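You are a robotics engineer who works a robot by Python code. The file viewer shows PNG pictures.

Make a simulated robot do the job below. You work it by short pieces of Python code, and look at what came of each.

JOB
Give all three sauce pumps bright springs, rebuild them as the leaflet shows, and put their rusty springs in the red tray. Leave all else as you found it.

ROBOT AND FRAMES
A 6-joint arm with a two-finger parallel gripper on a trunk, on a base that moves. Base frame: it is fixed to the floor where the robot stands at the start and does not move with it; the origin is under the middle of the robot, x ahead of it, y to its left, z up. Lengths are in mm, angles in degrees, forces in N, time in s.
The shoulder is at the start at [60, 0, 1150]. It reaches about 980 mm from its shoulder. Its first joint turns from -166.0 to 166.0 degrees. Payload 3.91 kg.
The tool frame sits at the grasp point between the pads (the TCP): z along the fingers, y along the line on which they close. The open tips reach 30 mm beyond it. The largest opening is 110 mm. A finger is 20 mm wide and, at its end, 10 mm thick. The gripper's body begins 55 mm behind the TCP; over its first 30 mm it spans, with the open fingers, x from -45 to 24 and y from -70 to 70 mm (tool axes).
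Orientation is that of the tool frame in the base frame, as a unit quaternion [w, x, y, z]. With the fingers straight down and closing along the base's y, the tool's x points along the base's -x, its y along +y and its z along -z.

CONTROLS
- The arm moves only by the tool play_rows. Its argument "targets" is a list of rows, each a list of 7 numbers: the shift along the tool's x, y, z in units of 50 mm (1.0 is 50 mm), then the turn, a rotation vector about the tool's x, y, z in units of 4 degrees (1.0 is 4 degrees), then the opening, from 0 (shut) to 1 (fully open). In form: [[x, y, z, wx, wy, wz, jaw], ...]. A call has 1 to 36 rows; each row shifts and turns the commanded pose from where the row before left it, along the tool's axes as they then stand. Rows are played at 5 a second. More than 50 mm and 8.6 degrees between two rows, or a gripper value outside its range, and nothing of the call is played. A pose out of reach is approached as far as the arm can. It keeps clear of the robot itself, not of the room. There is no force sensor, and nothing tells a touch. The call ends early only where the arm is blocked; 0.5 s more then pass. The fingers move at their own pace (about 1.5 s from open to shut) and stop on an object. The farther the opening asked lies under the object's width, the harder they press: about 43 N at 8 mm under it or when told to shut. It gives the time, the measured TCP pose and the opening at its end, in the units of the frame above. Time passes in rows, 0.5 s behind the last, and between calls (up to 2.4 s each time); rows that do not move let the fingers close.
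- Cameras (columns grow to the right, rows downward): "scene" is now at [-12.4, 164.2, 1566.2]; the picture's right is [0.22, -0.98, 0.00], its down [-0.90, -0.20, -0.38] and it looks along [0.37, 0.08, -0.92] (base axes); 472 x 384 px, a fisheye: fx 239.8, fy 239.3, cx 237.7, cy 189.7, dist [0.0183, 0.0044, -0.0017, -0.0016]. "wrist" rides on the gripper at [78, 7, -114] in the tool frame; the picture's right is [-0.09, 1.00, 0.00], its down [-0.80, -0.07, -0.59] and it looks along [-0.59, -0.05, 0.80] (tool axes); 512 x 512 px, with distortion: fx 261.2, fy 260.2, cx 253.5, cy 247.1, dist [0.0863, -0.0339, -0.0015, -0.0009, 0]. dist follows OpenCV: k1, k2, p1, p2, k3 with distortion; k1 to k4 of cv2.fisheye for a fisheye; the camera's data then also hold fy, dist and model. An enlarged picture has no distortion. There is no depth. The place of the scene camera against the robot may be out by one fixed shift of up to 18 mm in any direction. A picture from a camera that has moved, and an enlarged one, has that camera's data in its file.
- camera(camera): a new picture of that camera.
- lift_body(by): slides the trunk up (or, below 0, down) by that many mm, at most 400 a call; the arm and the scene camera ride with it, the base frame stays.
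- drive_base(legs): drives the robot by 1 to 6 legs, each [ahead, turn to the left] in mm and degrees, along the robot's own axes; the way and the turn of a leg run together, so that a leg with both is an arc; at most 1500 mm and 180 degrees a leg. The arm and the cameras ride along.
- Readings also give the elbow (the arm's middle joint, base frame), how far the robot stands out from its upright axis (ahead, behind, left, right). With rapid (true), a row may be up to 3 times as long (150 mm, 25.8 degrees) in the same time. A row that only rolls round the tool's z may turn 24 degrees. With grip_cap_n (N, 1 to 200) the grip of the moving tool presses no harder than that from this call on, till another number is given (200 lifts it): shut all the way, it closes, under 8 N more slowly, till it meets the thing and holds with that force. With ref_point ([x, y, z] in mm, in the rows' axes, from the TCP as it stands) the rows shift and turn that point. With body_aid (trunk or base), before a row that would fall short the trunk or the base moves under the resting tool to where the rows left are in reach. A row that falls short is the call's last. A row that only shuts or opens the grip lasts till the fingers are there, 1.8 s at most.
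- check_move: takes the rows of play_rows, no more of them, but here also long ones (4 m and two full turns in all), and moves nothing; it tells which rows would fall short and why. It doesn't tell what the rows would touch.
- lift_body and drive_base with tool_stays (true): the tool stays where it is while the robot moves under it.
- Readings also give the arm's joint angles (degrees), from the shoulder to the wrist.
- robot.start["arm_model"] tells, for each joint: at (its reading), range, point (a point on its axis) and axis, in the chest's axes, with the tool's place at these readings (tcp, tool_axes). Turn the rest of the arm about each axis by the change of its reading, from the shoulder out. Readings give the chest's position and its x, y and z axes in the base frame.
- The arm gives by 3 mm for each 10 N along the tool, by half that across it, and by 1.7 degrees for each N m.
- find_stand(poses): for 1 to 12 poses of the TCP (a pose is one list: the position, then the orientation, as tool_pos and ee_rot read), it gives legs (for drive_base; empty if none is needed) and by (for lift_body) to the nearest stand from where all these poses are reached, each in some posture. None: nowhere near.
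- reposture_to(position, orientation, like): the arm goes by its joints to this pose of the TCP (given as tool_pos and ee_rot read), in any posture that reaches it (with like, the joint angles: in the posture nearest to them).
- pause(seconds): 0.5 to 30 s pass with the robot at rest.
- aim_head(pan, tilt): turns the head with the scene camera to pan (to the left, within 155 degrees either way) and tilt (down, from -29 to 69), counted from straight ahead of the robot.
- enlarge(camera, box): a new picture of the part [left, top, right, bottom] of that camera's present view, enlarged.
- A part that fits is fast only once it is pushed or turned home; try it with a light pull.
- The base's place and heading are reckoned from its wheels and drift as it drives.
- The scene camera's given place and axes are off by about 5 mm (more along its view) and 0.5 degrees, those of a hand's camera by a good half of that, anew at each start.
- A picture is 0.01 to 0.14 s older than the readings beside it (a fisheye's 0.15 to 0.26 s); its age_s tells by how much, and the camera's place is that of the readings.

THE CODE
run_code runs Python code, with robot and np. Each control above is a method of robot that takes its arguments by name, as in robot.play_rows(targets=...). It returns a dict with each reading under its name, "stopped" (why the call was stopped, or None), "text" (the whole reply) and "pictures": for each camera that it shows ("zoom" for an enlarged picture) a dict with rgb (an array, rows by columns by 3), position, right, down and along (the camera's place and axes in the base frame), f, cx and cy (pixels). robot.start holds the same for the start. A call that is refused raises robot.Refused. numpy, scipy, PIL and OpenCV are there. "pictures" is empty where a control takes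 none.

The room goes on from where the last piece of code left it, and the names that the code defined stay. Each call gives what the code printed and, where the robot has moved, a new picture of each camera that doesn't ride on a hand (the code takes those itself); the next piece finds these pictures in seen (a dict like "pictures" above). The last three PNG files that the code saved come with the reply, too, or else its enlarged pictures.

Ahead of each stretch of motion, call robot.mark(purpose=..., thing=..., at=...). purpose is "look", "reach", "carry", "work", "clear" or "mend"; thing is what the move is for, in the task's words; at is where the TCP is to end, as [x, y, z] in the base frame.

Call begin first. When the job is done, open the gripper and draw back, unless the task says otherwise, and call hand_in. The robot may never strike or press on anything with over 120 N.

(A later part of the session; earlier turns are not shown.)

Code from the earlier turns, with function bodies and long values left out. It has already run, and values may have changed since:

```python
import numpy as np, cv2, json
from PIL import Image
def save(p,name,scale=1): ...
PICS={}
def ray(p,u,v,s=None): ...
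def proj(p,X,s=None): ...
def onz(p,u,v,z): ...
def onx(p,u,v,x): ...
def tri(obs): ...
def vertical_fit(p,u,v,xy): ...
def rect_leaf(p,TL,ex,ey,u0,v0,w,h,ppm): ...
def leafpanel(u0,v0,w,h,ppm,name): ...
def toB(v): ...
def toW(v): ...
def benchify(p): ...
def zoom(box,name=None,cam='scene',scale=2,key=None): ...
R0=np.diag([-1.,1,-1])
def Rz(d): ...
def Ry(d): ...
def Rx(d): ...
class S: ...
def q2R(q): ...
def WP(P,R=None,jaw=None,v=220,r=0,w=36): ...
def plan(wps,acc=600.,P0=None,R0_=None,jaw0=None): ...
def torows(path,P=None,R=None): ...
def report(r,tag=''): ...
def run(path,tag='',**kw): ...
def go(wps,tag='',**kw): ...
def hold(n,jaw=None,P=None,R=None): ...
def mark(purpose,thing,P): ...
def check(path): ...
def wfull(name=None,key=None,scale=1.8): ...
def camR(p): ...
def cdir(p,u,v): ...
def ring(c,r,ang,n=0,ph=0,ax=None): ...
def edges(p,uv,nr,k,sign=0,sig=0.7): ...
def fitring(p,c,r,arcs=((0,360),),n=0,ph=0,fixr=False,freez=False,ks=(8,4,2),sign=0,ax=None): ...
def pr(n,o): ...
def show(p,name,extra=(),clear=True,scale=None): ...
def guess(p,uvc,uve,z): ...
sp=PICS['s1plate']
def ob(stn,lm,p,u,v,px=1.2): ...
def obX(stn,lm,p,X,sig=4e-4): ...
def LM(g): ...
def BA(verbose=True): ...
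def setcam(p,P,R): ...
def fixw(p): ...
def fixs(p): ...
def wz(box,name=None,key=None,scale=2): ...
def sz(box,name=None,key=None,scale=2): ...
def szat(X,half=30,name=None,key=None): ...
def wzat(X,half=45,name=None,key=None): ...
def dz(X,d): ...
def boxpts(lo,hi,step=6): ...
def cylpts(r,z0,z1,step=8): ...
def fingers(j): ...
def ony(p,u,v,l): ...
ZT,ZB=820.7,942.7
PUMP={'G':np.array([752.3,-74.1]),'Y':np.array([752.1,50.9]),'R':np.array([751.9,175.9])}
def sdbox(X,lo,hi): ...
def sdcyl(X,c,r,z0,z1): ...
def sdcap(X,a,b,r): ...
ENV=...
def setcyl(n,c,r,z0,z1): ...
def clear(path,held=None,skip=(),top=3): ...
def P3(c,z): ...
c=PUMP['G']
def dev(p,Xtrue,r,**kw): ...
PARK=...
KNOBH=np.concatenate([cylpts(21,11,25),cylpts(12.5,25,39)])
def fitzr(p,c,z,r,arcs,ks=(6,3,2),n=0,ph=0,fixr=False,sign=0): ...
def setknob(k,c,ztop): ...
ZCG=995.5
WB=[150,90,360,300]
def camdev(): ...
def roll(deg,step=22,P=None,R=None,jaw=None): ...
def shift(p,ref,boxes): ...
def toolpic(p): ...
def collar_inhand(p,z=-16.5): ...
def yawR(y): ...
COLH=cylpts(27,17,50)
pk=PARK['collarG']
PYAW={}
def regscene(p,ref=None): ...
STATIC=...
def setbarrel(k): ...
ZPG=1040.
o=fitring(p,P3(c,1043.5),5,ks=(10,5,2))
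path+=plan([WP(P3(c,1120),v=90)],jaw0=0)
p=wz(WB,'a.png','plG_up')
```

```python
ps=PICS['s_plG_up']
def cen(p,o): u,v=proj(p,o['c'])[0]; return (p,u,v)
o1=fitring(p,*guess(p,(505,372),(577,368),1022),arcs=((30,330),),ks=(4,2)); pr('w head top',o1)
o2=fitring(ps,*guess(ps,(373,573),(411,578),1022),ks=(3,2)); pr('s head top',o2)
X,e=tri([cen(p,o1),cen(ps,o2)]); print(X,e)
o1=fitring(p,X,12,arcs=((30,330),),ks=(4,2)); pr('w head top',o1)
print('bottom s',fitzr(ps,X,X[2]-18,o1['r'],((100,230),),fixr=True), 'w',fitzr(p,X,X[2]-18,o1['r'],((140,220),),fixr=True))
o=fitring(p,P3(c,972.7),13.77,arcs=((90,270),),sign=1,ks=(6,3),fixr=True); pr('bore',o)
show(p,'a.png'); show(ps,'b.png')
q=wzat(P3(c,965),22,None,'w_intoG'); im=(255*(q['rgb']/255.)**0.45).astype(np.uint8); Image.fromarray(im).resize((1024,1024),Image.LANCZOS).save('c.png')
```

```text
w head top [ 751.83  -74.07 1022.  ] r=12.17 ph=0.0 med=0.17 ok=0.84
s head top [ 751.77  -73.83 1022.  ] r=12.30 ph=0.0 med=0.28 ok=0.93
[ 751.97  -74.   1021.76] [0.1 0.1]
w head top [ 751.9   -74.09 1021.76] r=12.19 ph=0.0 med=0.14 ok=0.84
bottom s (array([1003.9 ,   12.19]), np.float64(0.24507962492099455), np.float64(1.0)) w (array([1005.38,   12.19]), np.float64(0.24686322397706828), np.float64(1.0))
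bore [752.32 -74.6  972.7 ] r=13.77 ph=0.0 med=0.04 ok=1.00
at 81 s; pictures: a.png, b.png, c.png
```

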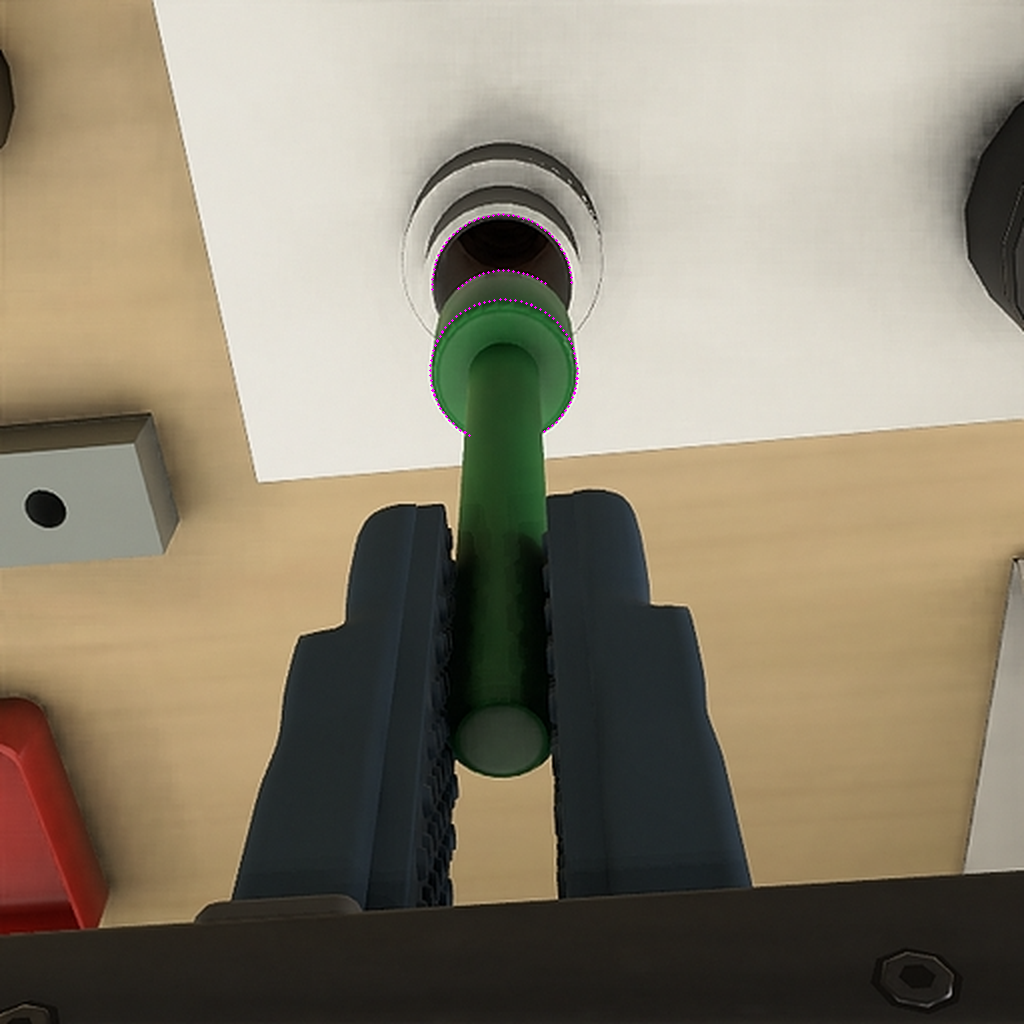

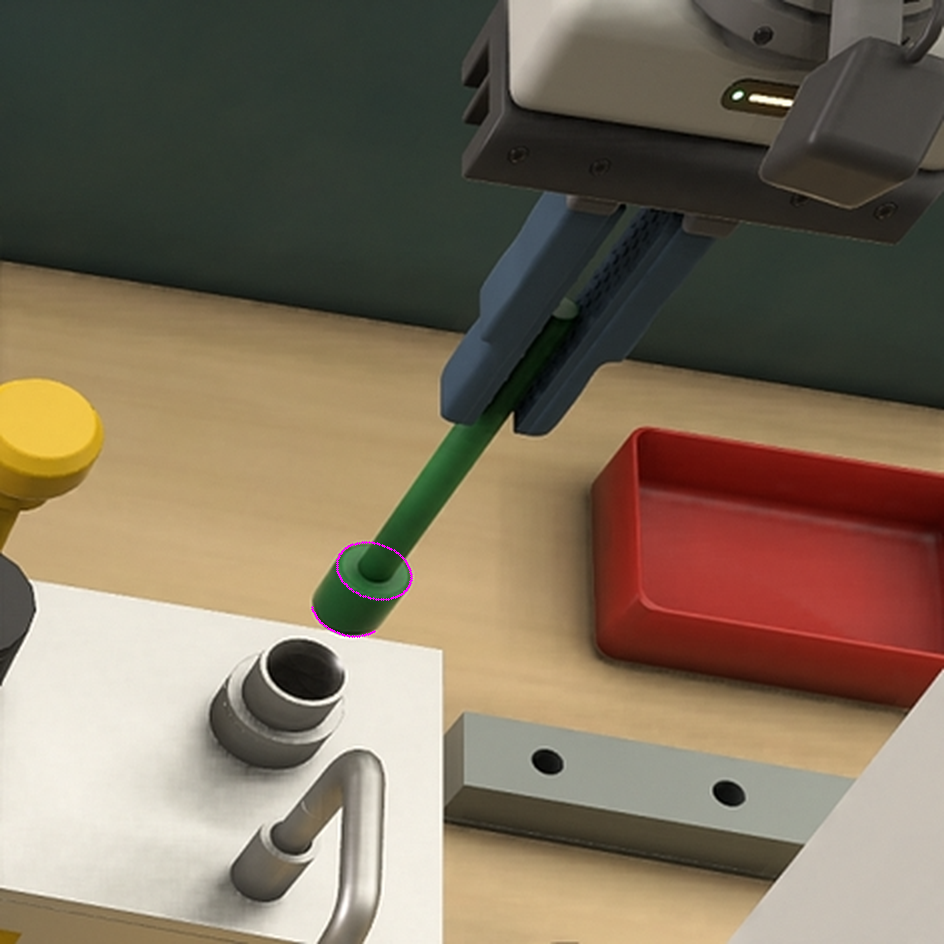

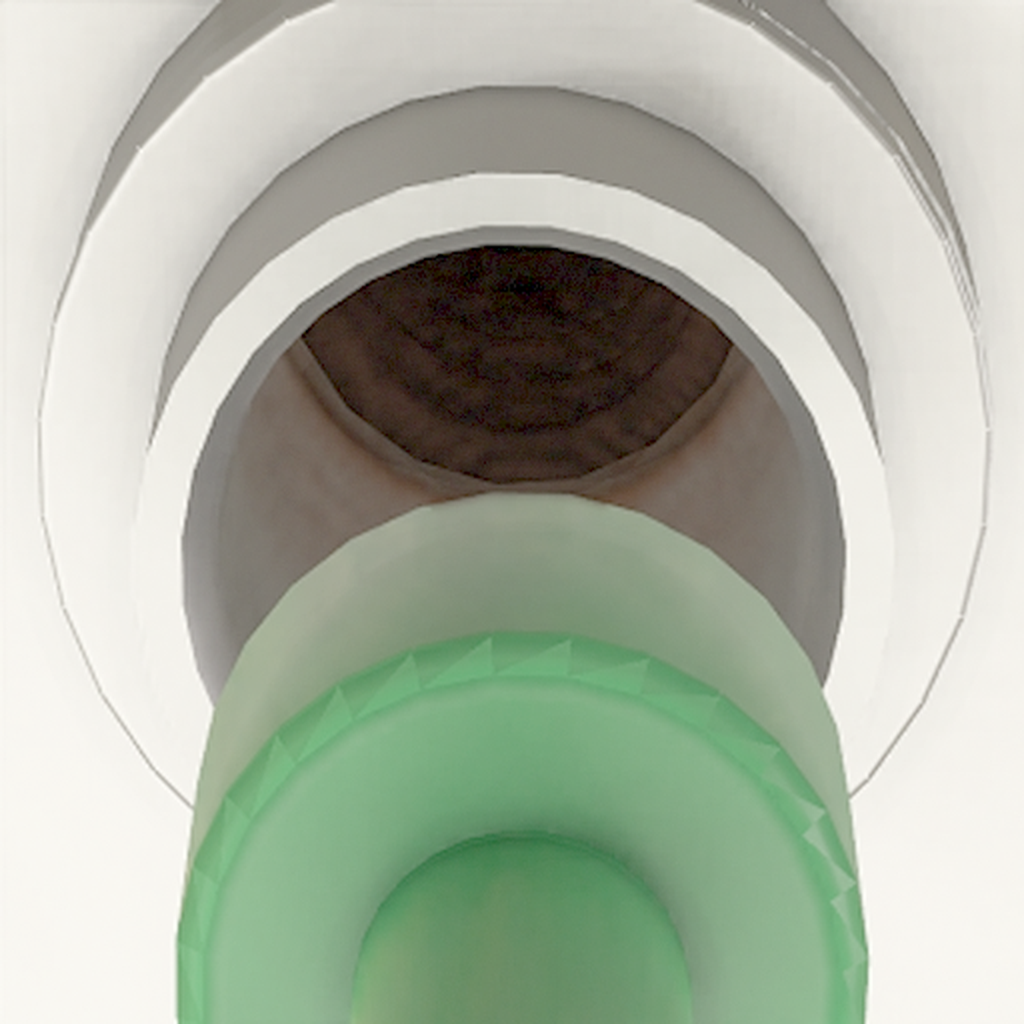

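```python
for n in ('backR','backM','backL','midR'):
    o=fitring(sp,S.L[n],13 if n[0]=='b' else 16.7,ks=(4,2),sign=1); pr(n,o); print(fitzr(sp,o['c'],825,o['r'],((-40,30),),fixr=True,ks=(5,2)))
sp['draw']=[]
HOLE={k:S.L[n][:2].copy() for k,n in zip('GYR',('backR','backM','backL'))}
PLH=np.concatenate([cylpts(6.2,-4,97),cylpts(12.2,97,117.5)])
del ENV['rodG']
hk=HOLE['G']
path=plan([WP([815,-10,1135],r=60),WP([815,270,1135],r=70),WP(P3(hk,1085),r=45),WP(P3(hk,985),r=10),WP(P3(hk,967),v=70)]); clear(path,(PLH,11),top=5)
for P,R,j in path: print(P)
```

```text
backR [757.11 346.66 841.86] r=13.00 ph=0.0 med=0.01 ok=1.00
(array([824.29,  13.  ]), np.float64(0.24322011738739757), np.float64(1.0))
backM [757.13 421.66 841.86] r=13.01 ph=0.0 med=0.01 ok=1.00
(array([823.97,  13.01]), np.float64(0.18363305033795518), np.float64(0.9428571428571428))
backL [757.01 496.82 841.86] r=13.00 ph=0.0 med=0.02 ok=1.00
(array([824.34,  13.  ]), np.float64(0.19178344616205584), np.float64(0.9142857142857143))
midR [677.01 346.4  841.86] r=16.81 ph=0.0 med=0.23 ok=1.00
(array([824.15,  16.81]), np.float64(0.32776769589007404), np.float64(1.0))
rows 16 clear: [(('held', 'plate'), np.float64(7.5), 15), (('held', 'table'), np.float64(28.8), 15), (('held', 'knobR'), np.float64(30.0), 6), (('held', 'knobY'), np.float64(30.0), 3), (('held', 'barrelG'), np.float64(31.4), 0)]
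[ 765.61  -60.49 1123.19]
[ 790.76  -31.47 1129.2 ]
[ 808.16    4.13 1133.36]
[ 814.9    44.28 1134.98]
[ 815.     87.27 1135.  ]
[ 815.    130.31 1135.  ]
[ 815.    173.35 1135.  ]
[ 815.    216.38 1135.  ]
[ 810.33  256.86 1130.96]
[ 796.49  292.33 1118.99]
[ 775.09  322.8  1099.63]
[ 760.75  341.78 1071.02]
[ 757.19  346.48 1031.55]
[757.19 346.48 995.03]
[757.19 346.48 978.17]
[757.19 346.48 967.  ]
at 81 s; pictures: none, as the robot has not moved
```

```python
mark('carry','green plunger',P3(hk,941))
run(path,'overHole')
def head_inhand(p,z=-98.2):
    q=toolpic(p); o=fitring(q,[0,0,z],12.19,arcs=((30,330),),fixr=True,ks=(10,5,2)); return q,o
p=wz([190,95,320,225],None,'plG_hole')
q,oh=head_inhand(p); pr('head',oh); p['draw']=q['draw']
o=fitring(p,P3(hk,841.86),13,arcs=((100,260),),fixr=True,sign=1,ks=(8,4,2)); pr('hole',o)
show(p,'a.png'); print(camdev())
pw=wz([130,0,400,200],'b.png','w3plate')
regscene(szat(P3(hk,870),26,'c.png','s_plG_hole'))
```

```text
overHole t=84.6 cmd=[757.19 346.48 967.  ] err=[-0.51 -2.17 -0.7 ] rot=[0.11 0.12 0.02] grip=10.7 J=[-32.9, 44.5, 0.0, 91.0, 0.0, 44.4, 33.1] chestz=1149.9 stopped=None
head [ -0.29   0.09 -98.2 ] r=12.19 ph=0.0 med=0.25 ok=0.95
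hole [758.6  347.99 841.86] r=13.00 ph=0.0 med=0.31 ok=0.93
[-1.6 -1.9  0.3]
at 85 s; pictures: scene, a.png, b.png, c.png
```

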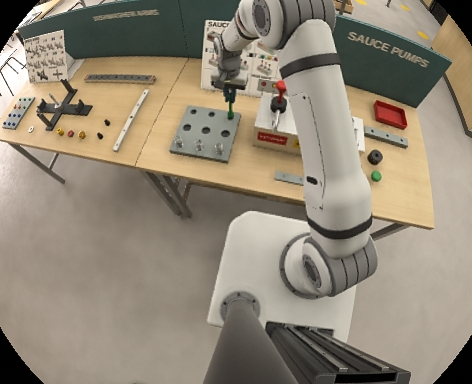

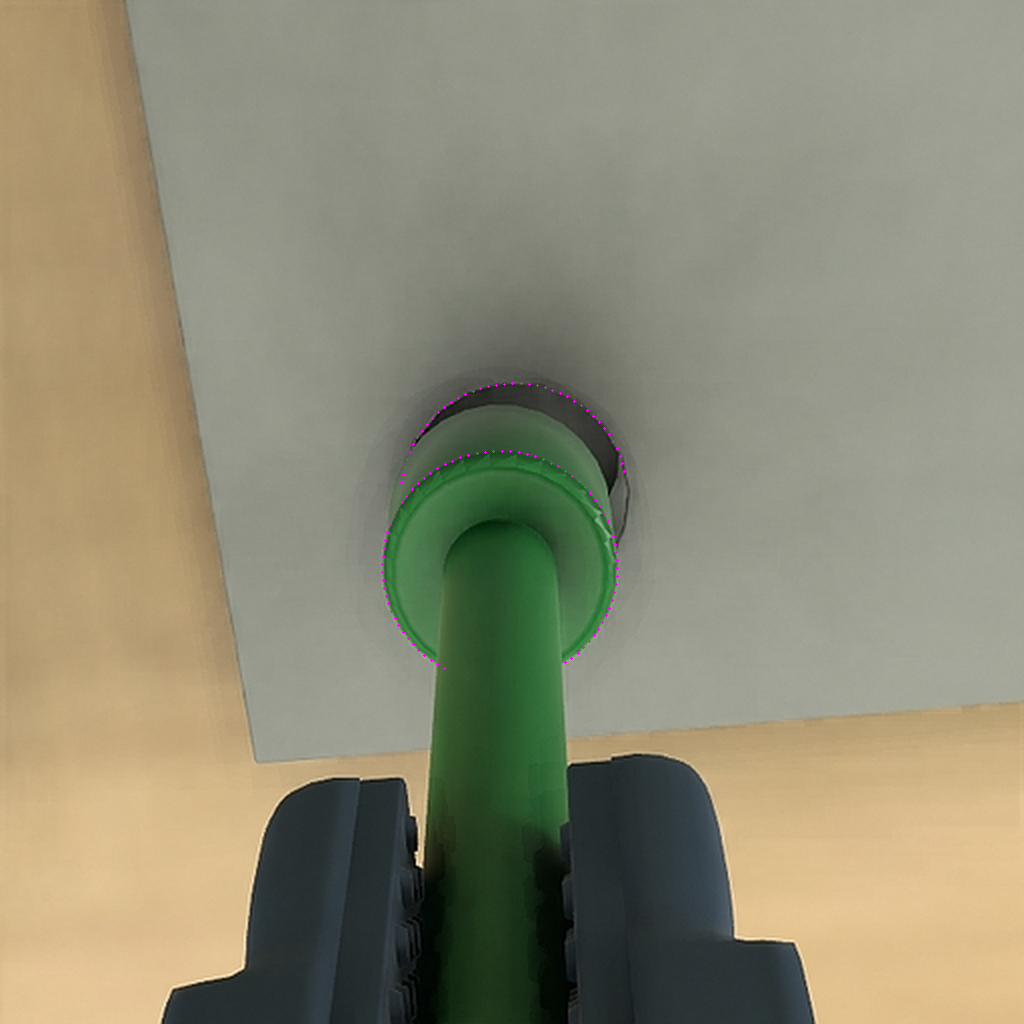

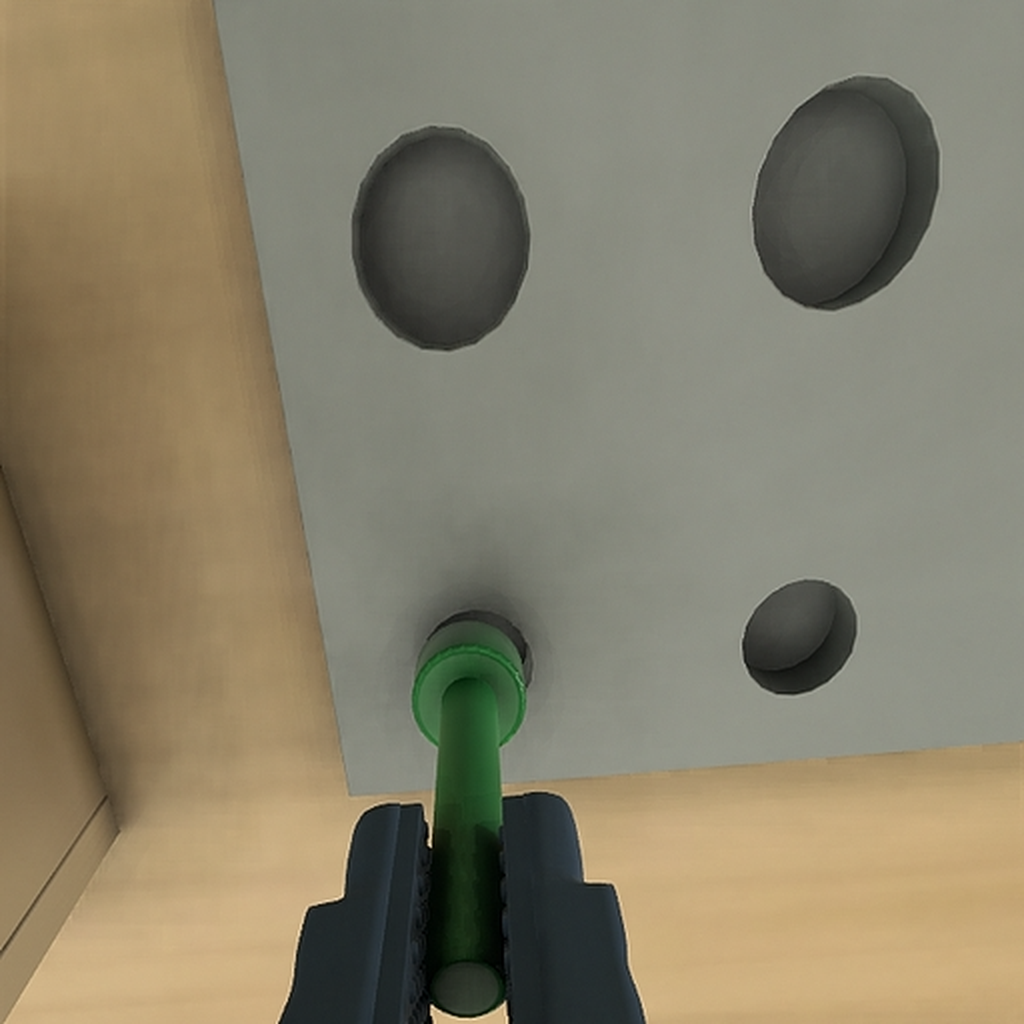

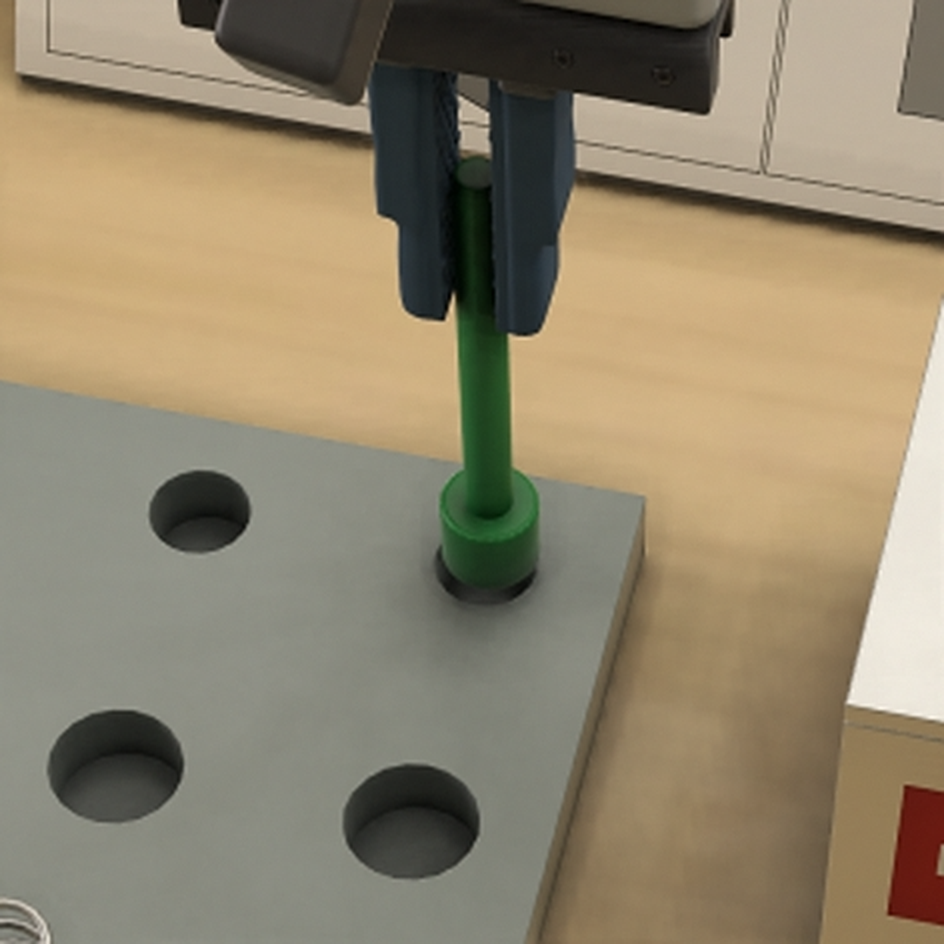

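```python
for n,r_ in (('midR',16.8),('midM',16.8),('backM',13)):
    o2=fitring(pw,S.L[n]+[1.4,1.5,0],r_,ks=(4,2),sign=1); print(n,o2['c']-S.L[n],o2['r'])
corr=o['c'][:2]-(S.P[:2]+oh['c'][:2]); print(corr)
tgt=S.P[:2]+corr
go([WP(P3(tgt,963),v=20,r=1.5),WP(P3(tgt,941.5),v=30)],'seat'); print(camdev())
p=wz([190,95,320,225],'a.png'); q,oh=head_inhand(p); pr('head',oh)
regscene(szat(P3(hk,870),26,'c.png'))
```

```text
midR [1.65 1.4  0.  ] 16.794870724297166
midM [1.53 1.2  0.  ] 16.757617285815655
backM [1.19 1.18 0.  ] 12.957668961851718
[1.7  1.43]
seat t=85.7 cmd=[758.9  347.91 941.5 ] err=[-0.68 -0.52  1.9 ] rot=[-0.25  0.21  0.02] grip=10.7 J=[-33.1, 47.2, 0.0, 90.0, -0.1, 43.3, 33.4] chestz=1149.9 stopped=None
[-0.92  0.7   3.2 ]
head [ -1.6   -0.64 -98.2 ] r=12.19 ph=0.0 med=0.66 ok=0.81
at 86 s; pictures: scene, a.png, c.png
```

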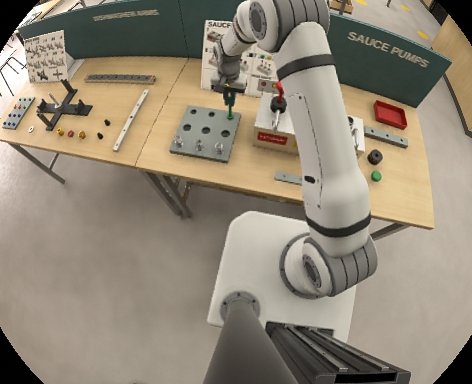

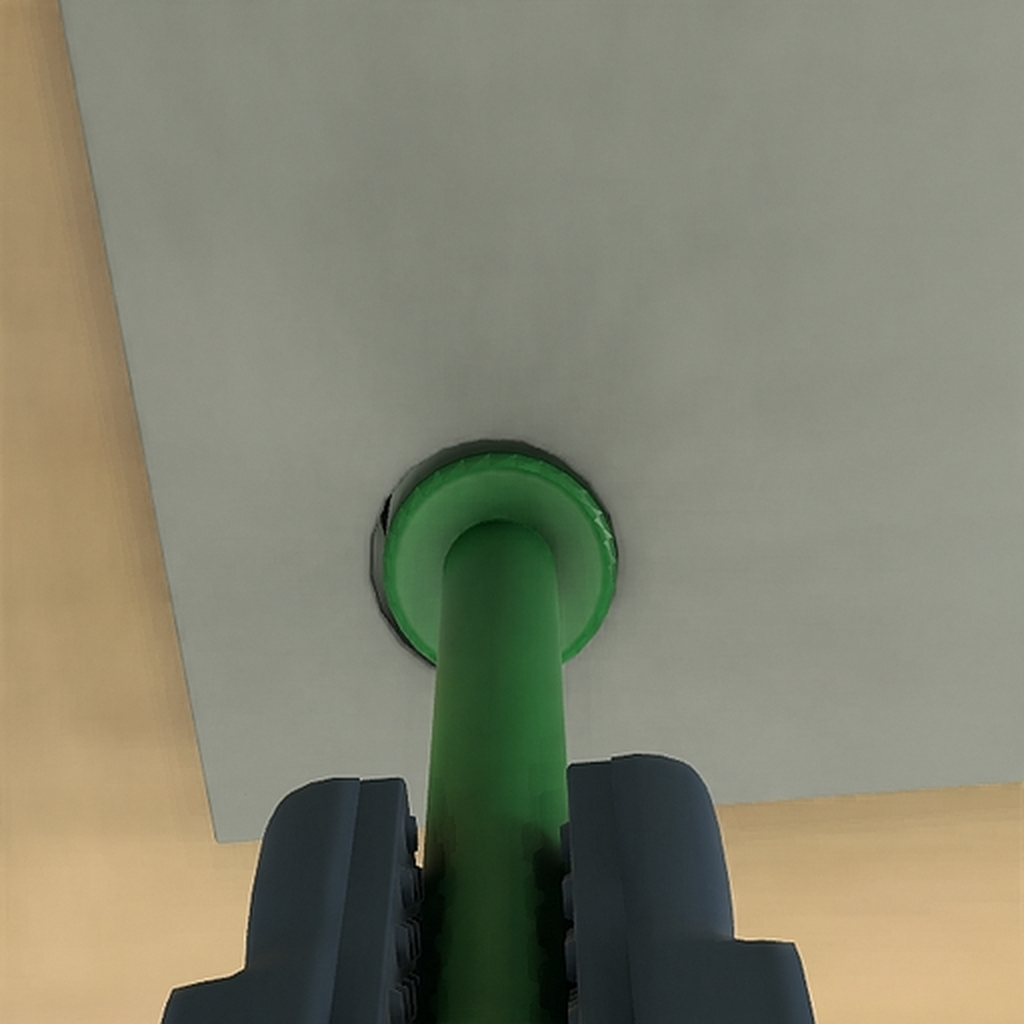

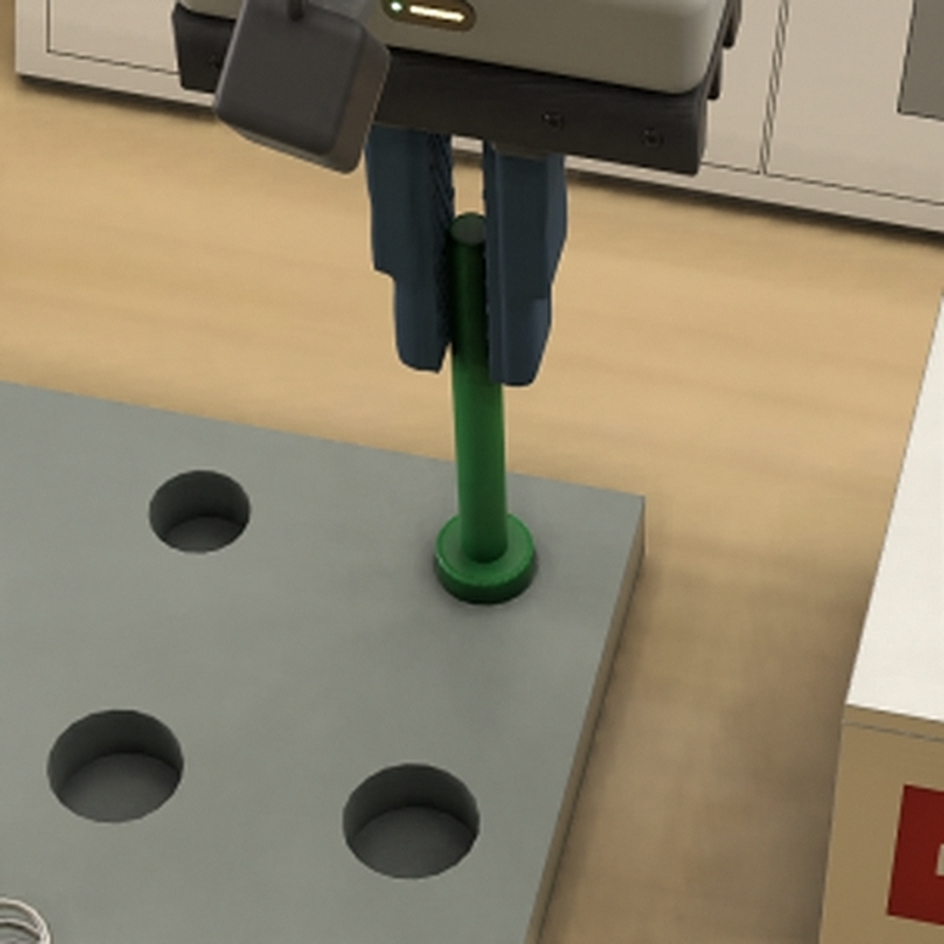

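```python
setcyl('rodG',hk,6.2,830,947); SEAT={'G':S.P.copy()}
def knob_off(k,pre):
    c=PUMP[k]
    path=plan(pre+[WP(P3(c,1092),v=130,r=8),WP(P3(c,1072),v=80)]); 
    assert clear(path,top=3)>5
    mark('reach',NAME[k]+' knob',P3(c,1072))
    run(path+hold(1,0,*path[-1][:2]),'gripKnob'+k)
    p=wz([170,110,340,280],None,'knob%s_grip'%k); pr('knob',fitring(p,P3(c,1061.2),16.5))
    mark('work',NAME[k]+' knob',P3(c,1122))
    go([WP(P3(c,1096),v=60,r=3),WP(P3(c,1122),v=28)],'pull'); print(camdev())
    wz([170,110,340,280],'a.png')
NAME={'G':'green','Y':'yellow','R':'red'}; SAUCE={'G':'relish','Y':'mustard','R':'ketchup'}
mark('clear','green plunger',S.P)
run([(S.P+[0,0,1.5],S.R,0)][:0]+hold(1,36),'release')
c=PUMP['R']
knob_off('R',[WP(P3(hk,985),v=140,r=8),WP(P3(hk,1135),jaw=64,r=90),WP(P3(c,1135),r=35)])
szat(P3(c,1030),34,'b.png')
```

```text
release t=86.7 cmd=[758.9  347.91 941.5 ] err=[-1.09  0.13 -0.7 ] rot=[-0.32 -0.26  0.02] grip=35.7 J=[-33.2, 47.2, 0.0, 90.4, -0.4, 42.3, 33.7] chestz=1149.8 stopped=None
rows 13 clear: [(('fing', 'rodG'), np.float64(10.7), 0), (('fing', 'knobR'), np.float64(11.1), 11), (('fing', 'rodR'), np.float64(25.9), 12)]
gripKnobR t=90.9 cmd=[ 751.9  175.9 1072. ] err=[-0.75 -0.04 -2.1 ] rot=[-0.22 -0.13  0.02] grip=40.4 J=[-17.4, 26.6, 0.0, 104.5, -0.3, 48.8, 17.8] chestz=1149.9 stopped=None
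knob [ 753.78  175.9  1061.2 ] r=16.71 ph=0.0 med=0.37 ok=0.86
pull t=92.8 cmd=[ 751.9  175.9 1122. ] err=[-0.46 -1.21 -0.9 ] rot=[ 0.24 -0.1   0.02] grip=40.4 J=[-17.3, 22.7, 0.0, 101.6, 0.2, 55.5, 17.3] chestz=1149.8 stopped=None
[-0.09  0.    0.8 ]
at 93 s; pictures: scene, a.png, b.png
```

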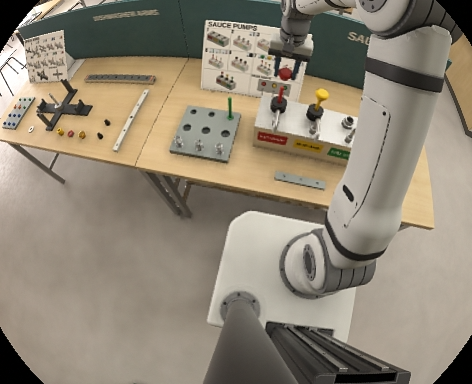

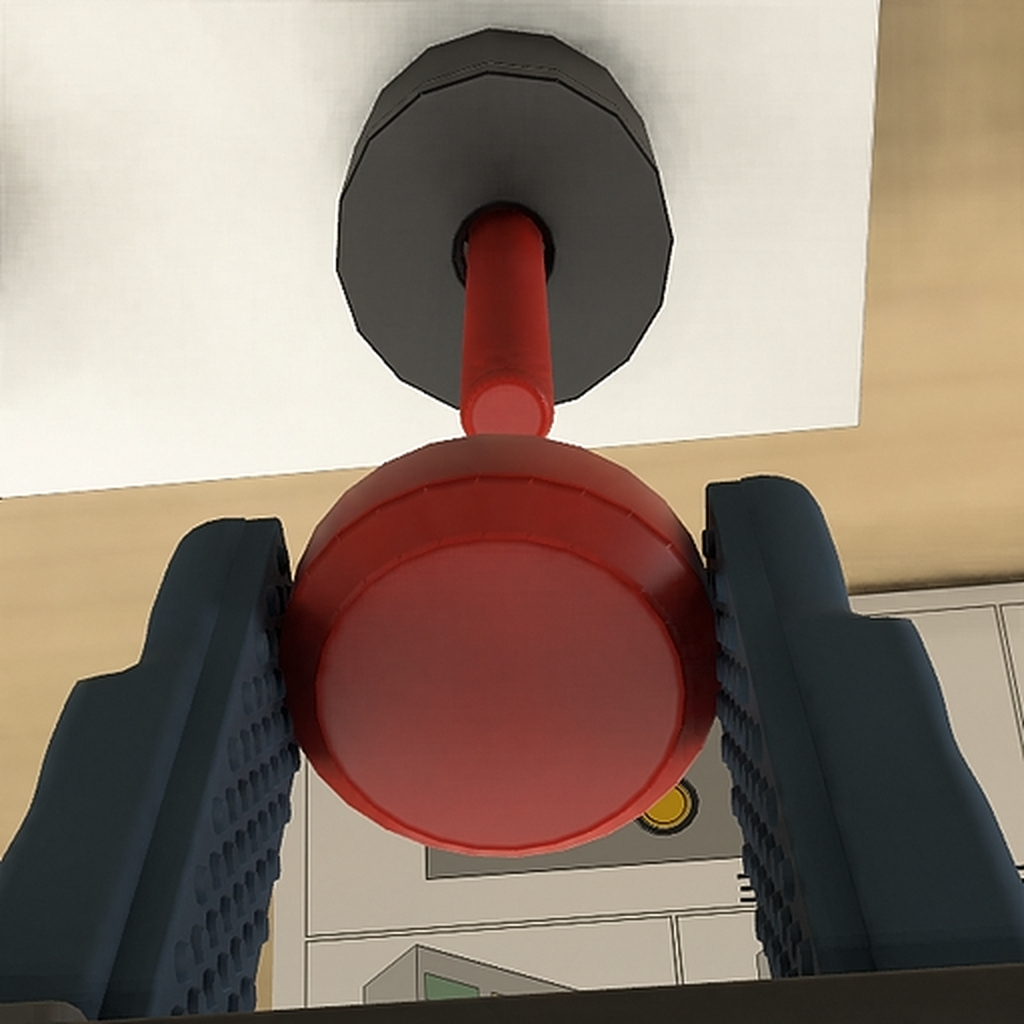

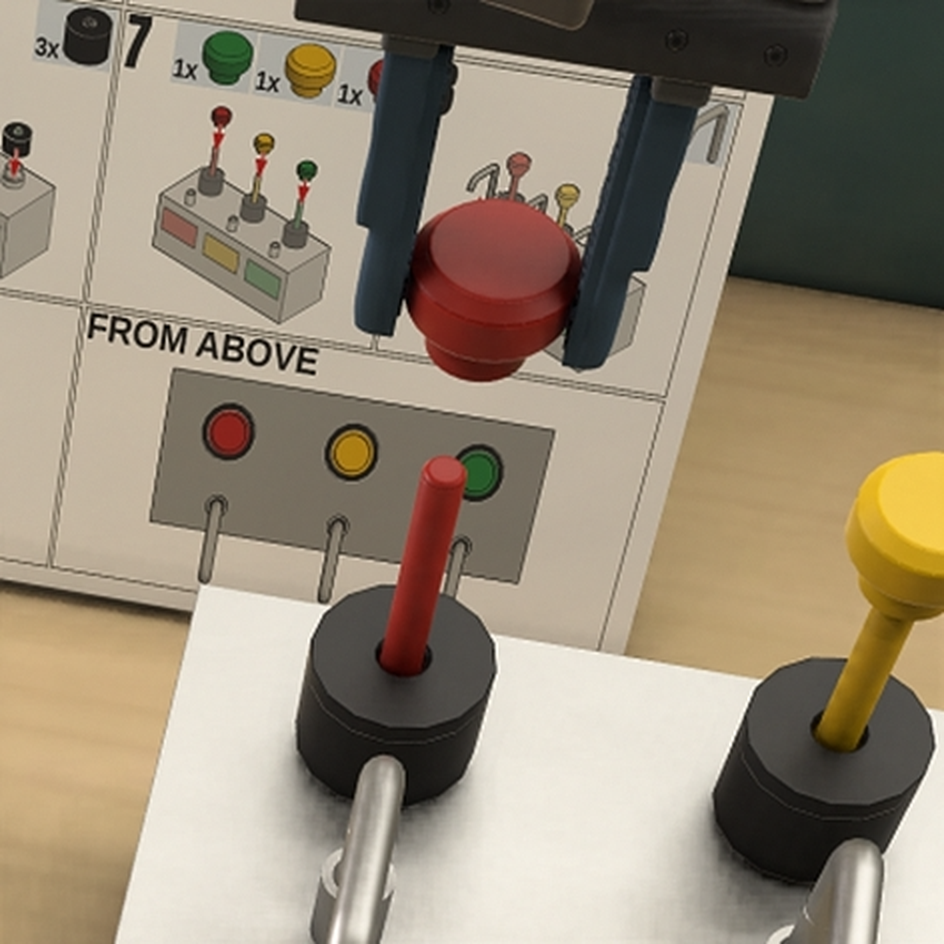

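```python
k='R'; c=PUMP[k]; setcyl('rodR',c,6.2,960,1043.5); del ENV['knobR']
PARK['knobR']=(540,195); PARK['collarR']=(540,275)
pk=PARK['knobR']
path=plan([WP(P3(pk,1122),r=70),WP(P3(pk,880),r=10),WP(P3(pk,ZT+38.3),v=45)]); clear(path,(KNOBH,41),skip=[('held','table'),('fing','table')],top=4); check(path)
P1=path[-1][0]; sv=(S.P,S.R,S.jaw); S.P=P1; S.jaw=72
path2=plan([WP(P3(pk,1105),r=70),WP(P3(c,1105),yawR(-62),r=40,w=41),WP(P3(c,1025),yawR(-78.75),v=160,r=10),WP(P3(c,ZCG),v=80)]); clear(path2,top=4)
S.P,S.R,S.jaw=sv
```

```text
rows 14 clear: [(('body', 'spoutR'), np.float64(18.1), 9), (('fing', 'strip'), np.float64(23.5), 13), (('held', 'strip'), np.float64(33.4), 13), (('held', 'rodR'), np.float64(39.5), 0)]
14 every row is in reach
rows 19 clear: [(('body', 'rodR'), np.float64(7.0), 18), (('fing', 'collarR'), np.float64(9.1), 17), (('fing', 'spoutR'), np.float64(9.9), 17), (('fing', 'strip'), np.float64(12.3), 0)]
at 93 s; pictures: scene
```

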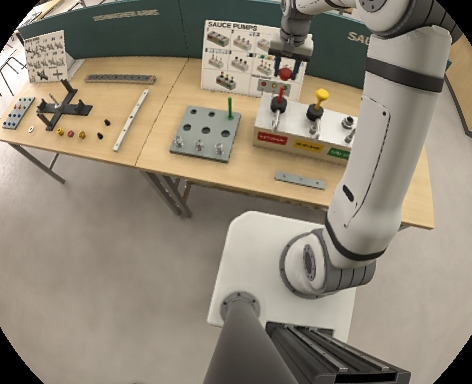

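```python
def park_knob_then_collar(k):
    c=PUMP[k]; pk=PARK['knob'+k]
    path=plan([WP(P3(pk,1122),r=70),WP(P3(pk,880),r=10),WP(P3(pk,ZT+38.3),v=45)])
    assert clear(path,(KNOBH,41),skip=[('held','table'),('fing','table')])>8
    mark('carry',NAME[k]+' knob',path[-1][0]); run(path,'parkKnob'+k)
    mark('clear',NAME[k]+' knob',S.P); run(hold(1,68),'release'); setknob(k,pk,ZT+27.2)
    p=wz([170,110,340,280],None,'knob%s_parked'%k); pr('parked',fitring(p,P3(pk,ZT+27.2),16.6))
    path=plan([WP(P3(pk,1105),r=70),WP(P3(c,1105),yawR(-62),r=40,w=41),WP(P3(c,1025),yawR(-78.75),v=160,r=10),WP(P3(c,ZCG),v=80)]); assert clear(path)>4
    mark('reach','collar of the %s pump'%SAUCE[k],P3(c,ZCG))
    run(path+hold(1,0,*path[-1][:2]),'gripCol'+k)
    p=wz(WB,'a.png'); q,o=collar_inhand(p)
park_knob_then_collar('R')
```

```text
rows 14 clear: [(('body', 'spoutR'), np.float64(18.1), 9), (('fing', 'strip'), np.float64(23.5), 13), (('held', 'strip'), np.float64(33.4), 13)]
parkKnobR t=96.1 cmd=[540. 195. 859.] err=[-0.06 -0.47 -0.  ] rot=[-0.01  0.11 -0.09] grip=40.4 J=[-31.7, 39.7, 0.0, 139.0, 1.9, 1.3, 29.9] chestz=1149.9 stopped=None
release t=96.8 cmd=[540. 195. 859.] err=[-0.06 -0.47 -0.5 ] rot=[-0.01  0.11 -0.09] grip=68.3 J=[-31.7, 39.7, 0.0, 139.0, 2.0, 1.3, 29.8] chestz=1149.8 stopped=None
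parked [541.04 195.55 847.9 ] r=16.45 ph=0.0 med=0.44 ok=0.84
rows 19 clear: [(('body', 'rodR'), np.float64(7.0), 18), (('fing', 'collarR'), np.float64(7.1), 17), (('fing', 'spoutR'), np.float64(11.8), 17)]
gripColR t=102.0 cmd=[751.9 175.9 995.5] err=[ 1.81 -0.24  0.4 ] rot=[ 0.03 -0.16  0.06] grip=51.9 J=[-17.3, 33.5, 0.0, 107.0, -0.2, 39.3, 96.3] chestz=1149.9 stopped=None
collar in hand [ -0.31  -0.17 -18.81] r=26.81 ph=11.5 med=0.17 ok=0.81
at 102 s; pictures: scene, a.png
```

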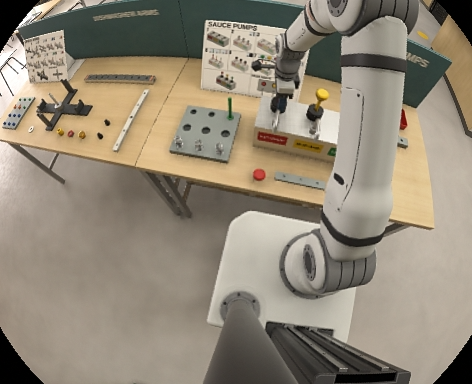

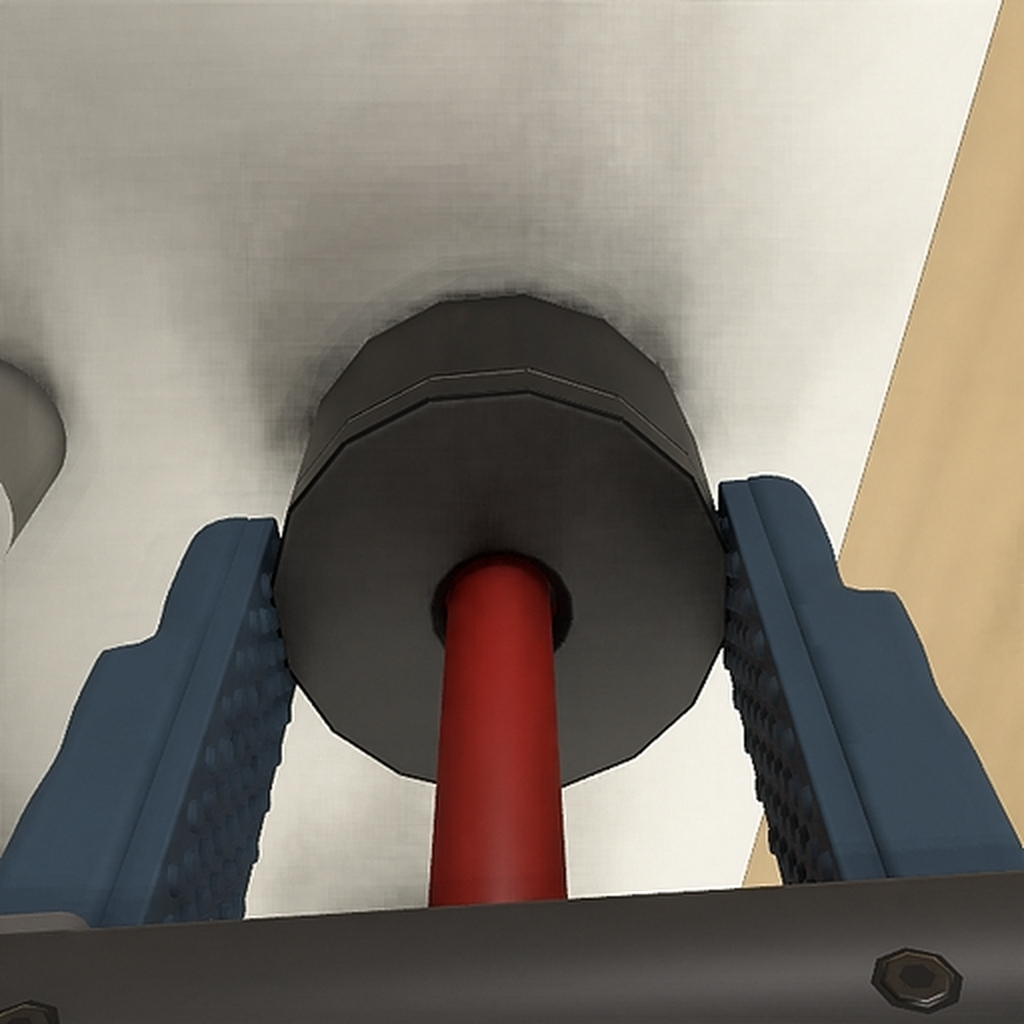

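```python
PARK['knobY']=(565,-175); PARK['collarY']=(555,-290)
def unscrew(k):
    c=PUMP[k]; done=0
    mark('work','collar of the %s pump'%SAUCE[k],P3(c,ZCG+12))
    strokes=[247.5,292.5,292.5,277.5]
    for i,s in enumerate(strokes):
        zs=ZCG+done*2.5/360; ze=zs+s*2.5/360; path=[]
        if i>0:
            Pn=P3(c,zs); path=hold(1,66)+[(Pn,S.R,66)]*0+roll(-292.5,jaw=66); path+=hold(1,0,*path[-1][:2])
        Rn=path[-1][1] if path else S.R
        # stand at the height the thread reaches at the stroke's end (a light lift at its start)
        Pz=P3(c,ze if i<3 else ze+4.5)
        path+=[(Pz,Rn,0)]+roll(s,P=Pz,R=Rn,jaw=0)
        run(path,'stroke%d'%i); done+=s; print(done,camdev())
        p=wz(WB,'a.png'); q,o=collar_inhand(p)
    return p
p=unscrew('R'); regscene(szat(P3(c,990),30,'b.png'))
```

```text
stroke0 t=105.2 cmd=[751.9  175.9  997.22] err=[-0.03 -0.13  1.58] rot=[ 0.12  0.34 -0.28] grip=51.9 J=[-17.4, 33.4, 0.0, 106.7, 0.1, 40.1, -150.9] chestz=1149.8 stopped=None
247.5 [-1.49 -1.35  1.48]
collar in hand [ -1.54  -0.04 -17.96] r=26.81 ph=8.8 med=0.01 ok=0.99
stroke1 t=113.2 cmd=[751.9  175.9  999.25] err=[-0.14  1.17  0.25] rot=[-0.11  0.   -0.06] grip=52.4 J=[-17.5, 33.2, 0.0, 106.9, -0.2, 40.0, -150.8] chestz=1149.8 stopped=None
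540.0 [-2.26 -0.97  2.05]
collar in hand [ -1.23  -0.02 -17.1 ] r=26.81 ph=9.1 med=0.24 ok=0.98
stroke2 t=121.4 cmd=[ 751.9   175.9  1001.28] err=[-0.4   0.92  0.32] rot=[0.24 0.34 0.06] grip=52.9 J=[-17.3, 33.1, 0.0, 106.7, 0.4, 40.4, -151.7] chestz=1149.9 stopped=None
832.5 [-2.44 -2.32  0.22]
collar in hand [ -1.41  -0.05 -17.26] r=26.81 ph=9.1 med=0.03 ok=0.99
stroke3 t=129.5 cmd=[ 751.9   175.9  1007.71] err=[-0.38 -1.1   0.59] rot=[0.02 0.11 0.07] grip=52.5 J=[-17.3, 32.4, 0.0, 106.6, 0.2, 41.1, -136.5] chestz=1149.9 stopped=None
1110.0 [-1.14 -2.04 -0.51]
collar in hand [ -1.56  -0.05 -17.29] r=26.81 ph=8.9 med=0.04 ok=0.99
at 129 s; pictures: scene, a.png, b.png
```

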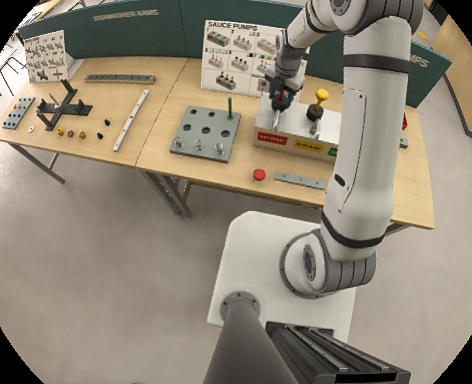

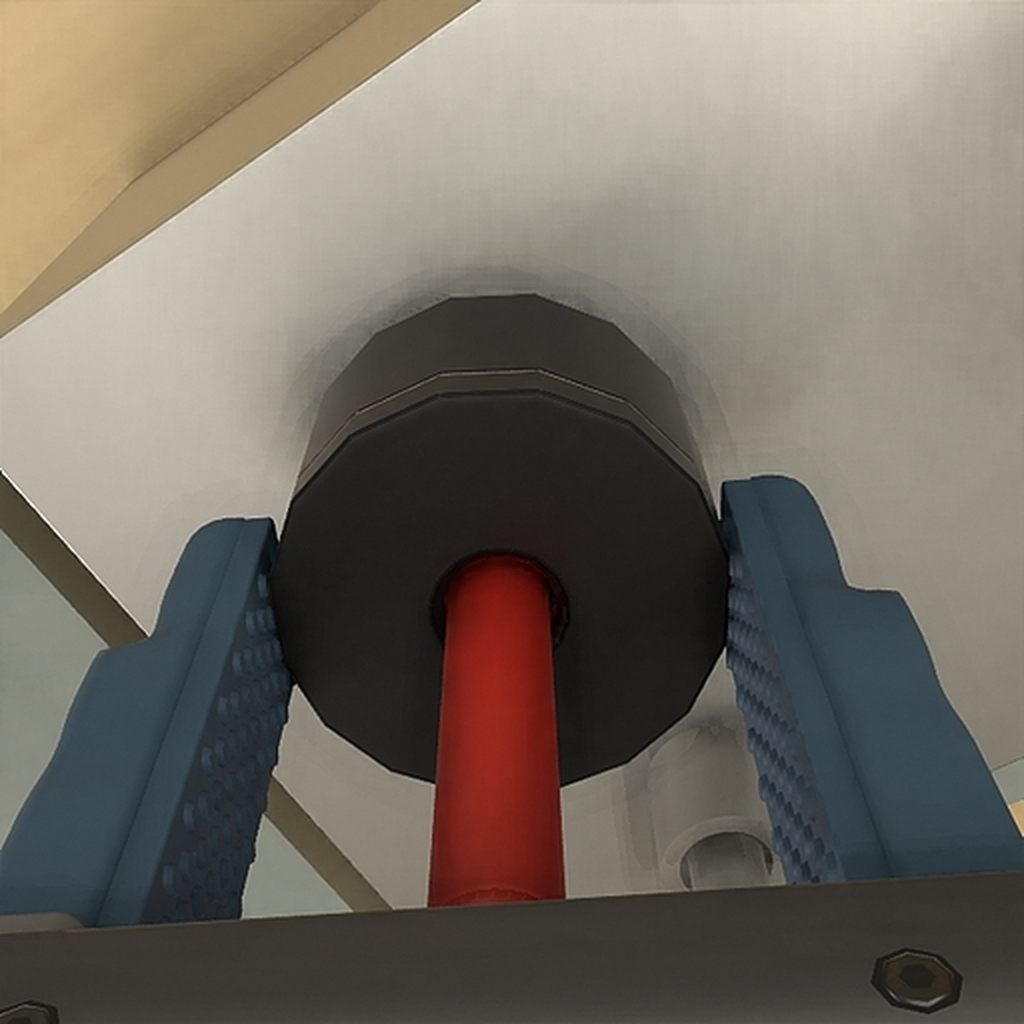

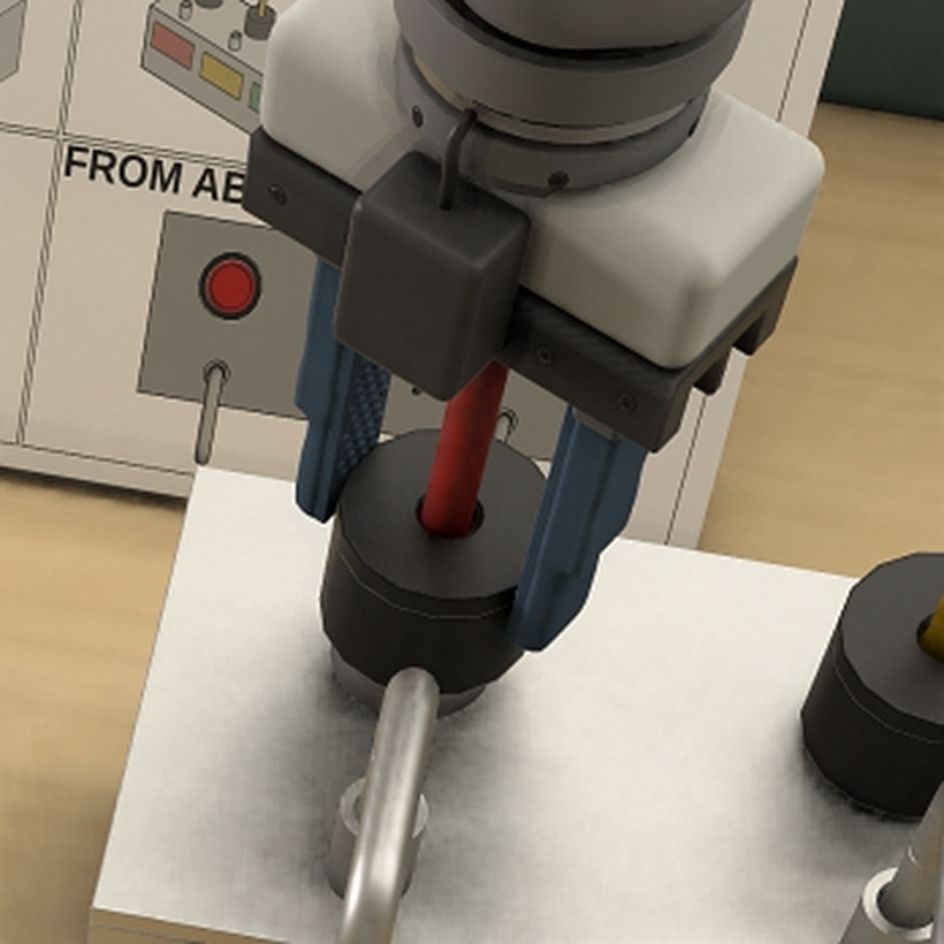

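```python
def park_collar_then_plunger(k,zin,pyaw,dry=False):
    c=PUMP[k]; pk=PARK['collar'+k]; ENV.pop('collar'+k,None)
    zp=ZT+33.4-zin
    path=plan([WP(P3(c,1040),yawR(150),v=60,r=10),WP(P3(c,1135),yawR(130),v=140,r=32),WP(P3(pk,1135),yawR((130+pyaw)/2-5),r=70,w=41),WP(P3(pk,892),yawR(pyaw),r=10,w=41),WP(P3(pk,zp),v=45)])
    cl=clear(path,(COLH,53),skip=[('held','table'),('held','barrel'+k),('held','rod'+k)],top=4)
    sv=(S.P,S.R,S.jaw); S.P,S.R,S.jaw=path[-1][0],path[-1][1],68
    setcyl('collar'+k,pk,27,ZT,ZT+32.7)
    path2=plan([WP(P3(pk,905),v=150,r=10),WP(P3(pk,1115),yawR(pyaw*.5),jaw=36,r=70),WP(P3(c,1115),R0,r=40),WP(P3(c,1062),v=140,r=8),WP(P3(c,ZPG),v=80)]); cl2=clear(path2,top=4)
    S.P,S.R,S.jaw=sv
    if dry: ENV.pop('collar'+k); return
    assert cl>6 and cl2>4
    mark('carry','collar of the %s pump'%SAUCE[k],path[-1][0]); run(path,'parkCol'+k); print(camdev()); PYAW[k]=pyaw
    mark('clear','collar of the %s pump'%SAUCE[k],S.P); run(hold(1,68),'release')
    p=wz(WB,None,'col%s_parked'%k); collar_inhand(p)
    mark('reach',NAME[k]+' plunger',P3(c,ZPG)); run(path2,'atRod')
    p=wz(WB,'a.png','rod%s_open'%k)
    pr('bore',fitring(p,P3(c,972.7),13.85,arcs=((30,150),(210,330)),sign=1,ks=(6,3))); pr('rodtop',fitring(p,P3(c,1043.5),5.9,ks=(10,5,2)))
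park_collar_then_plunger('R',-17.3,45,dry=True)
```

```text
rows 21 clear: [(('fing', 'barrelR'), np.float64(15.3), 0), (('held', 'plate'), np.float64(18.5), 19), (('fing', 'rodR'), np.float64(20.4), 0), (('fing', 'table'), np.float64(20.7), 20)]
rows 16 clear: [(('fing', 'collarR'), np.float64(7.1), 0), (('fing', 'rodR'), np.float64(11.9), 13), (('fing', 'knobR'), np.float64(27.4), 0), (('fing', 'table'), np.float64(30.0), 0)]
at 129 s; pictures: none, as the robot has not moved
```

```python
park_collar_then_plunger('R',-17.3,45)
```

```text
rows 21 clear: [(('fing', 'barrelR'), np.float64(15.3), 0), (('held', 'plate'), np.float64(18.5), 19), (('fing', 'rodR'), np.float64(20.4), 0), (('fing', 'table'), np.float64(20.7), 20)]
rows 16 clear: [(('fing', 'collarR'), np.float64(7.1), 0), (('fing', 'rodR'), np.float64(11.9), 13), (('fing', 'knobR'), np.float64(27.4), 0), (('fing', 'table'), np.float64(30.0), 0)]
parkColR t=134.0 cmd=[540.  275.  871.4] err=[-0.44  0.1  -0.6 ] rot=[-0.2  -0.1   0.42] grip=52.5 J=[-42.1, 39.4, 0.0, 131.5, -1.0, 9.2, -2.1] chestz=1149.8 stopped=None
[-0.82 -0.2   0.2 ]
release t=135.0 cmd=[540.  275.  871.4] err=[-1.1  0.4 -0.7] rot=[-0.15 -0.21 -0.05] grip=67.9 J=[-42.2, 39.4, 0.0, 131.6, -1.0, 9.1, -1.6] chestz=1149.9 stopped=None
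collar in hand [ -1.61  -0.12 -18.31] r=26.81 ph=8.8 med=0.09 ok=0.88
atRod t=138.6 cmd=[ 751.9  175.9 1040. ] err=[-1.53 -0.88  0.2 ] rot=[-0.11 -0.01  0.02] grip=35.8 J=[-17.4, 29.1, 0.0, 106.1, -0.1, 44.8, 17.5] chestz=1149.9 stopped=None
bore [753.97 176.82 972.7 ] r=13.82 ph=0.0 med=0.07 ok=1.00
rodtop [ 754.    176.89 1043.5 ] r=5.92 ph=0.0 med=0.25 ok=0.85
at 139 s; pictures: scene, a.png
```

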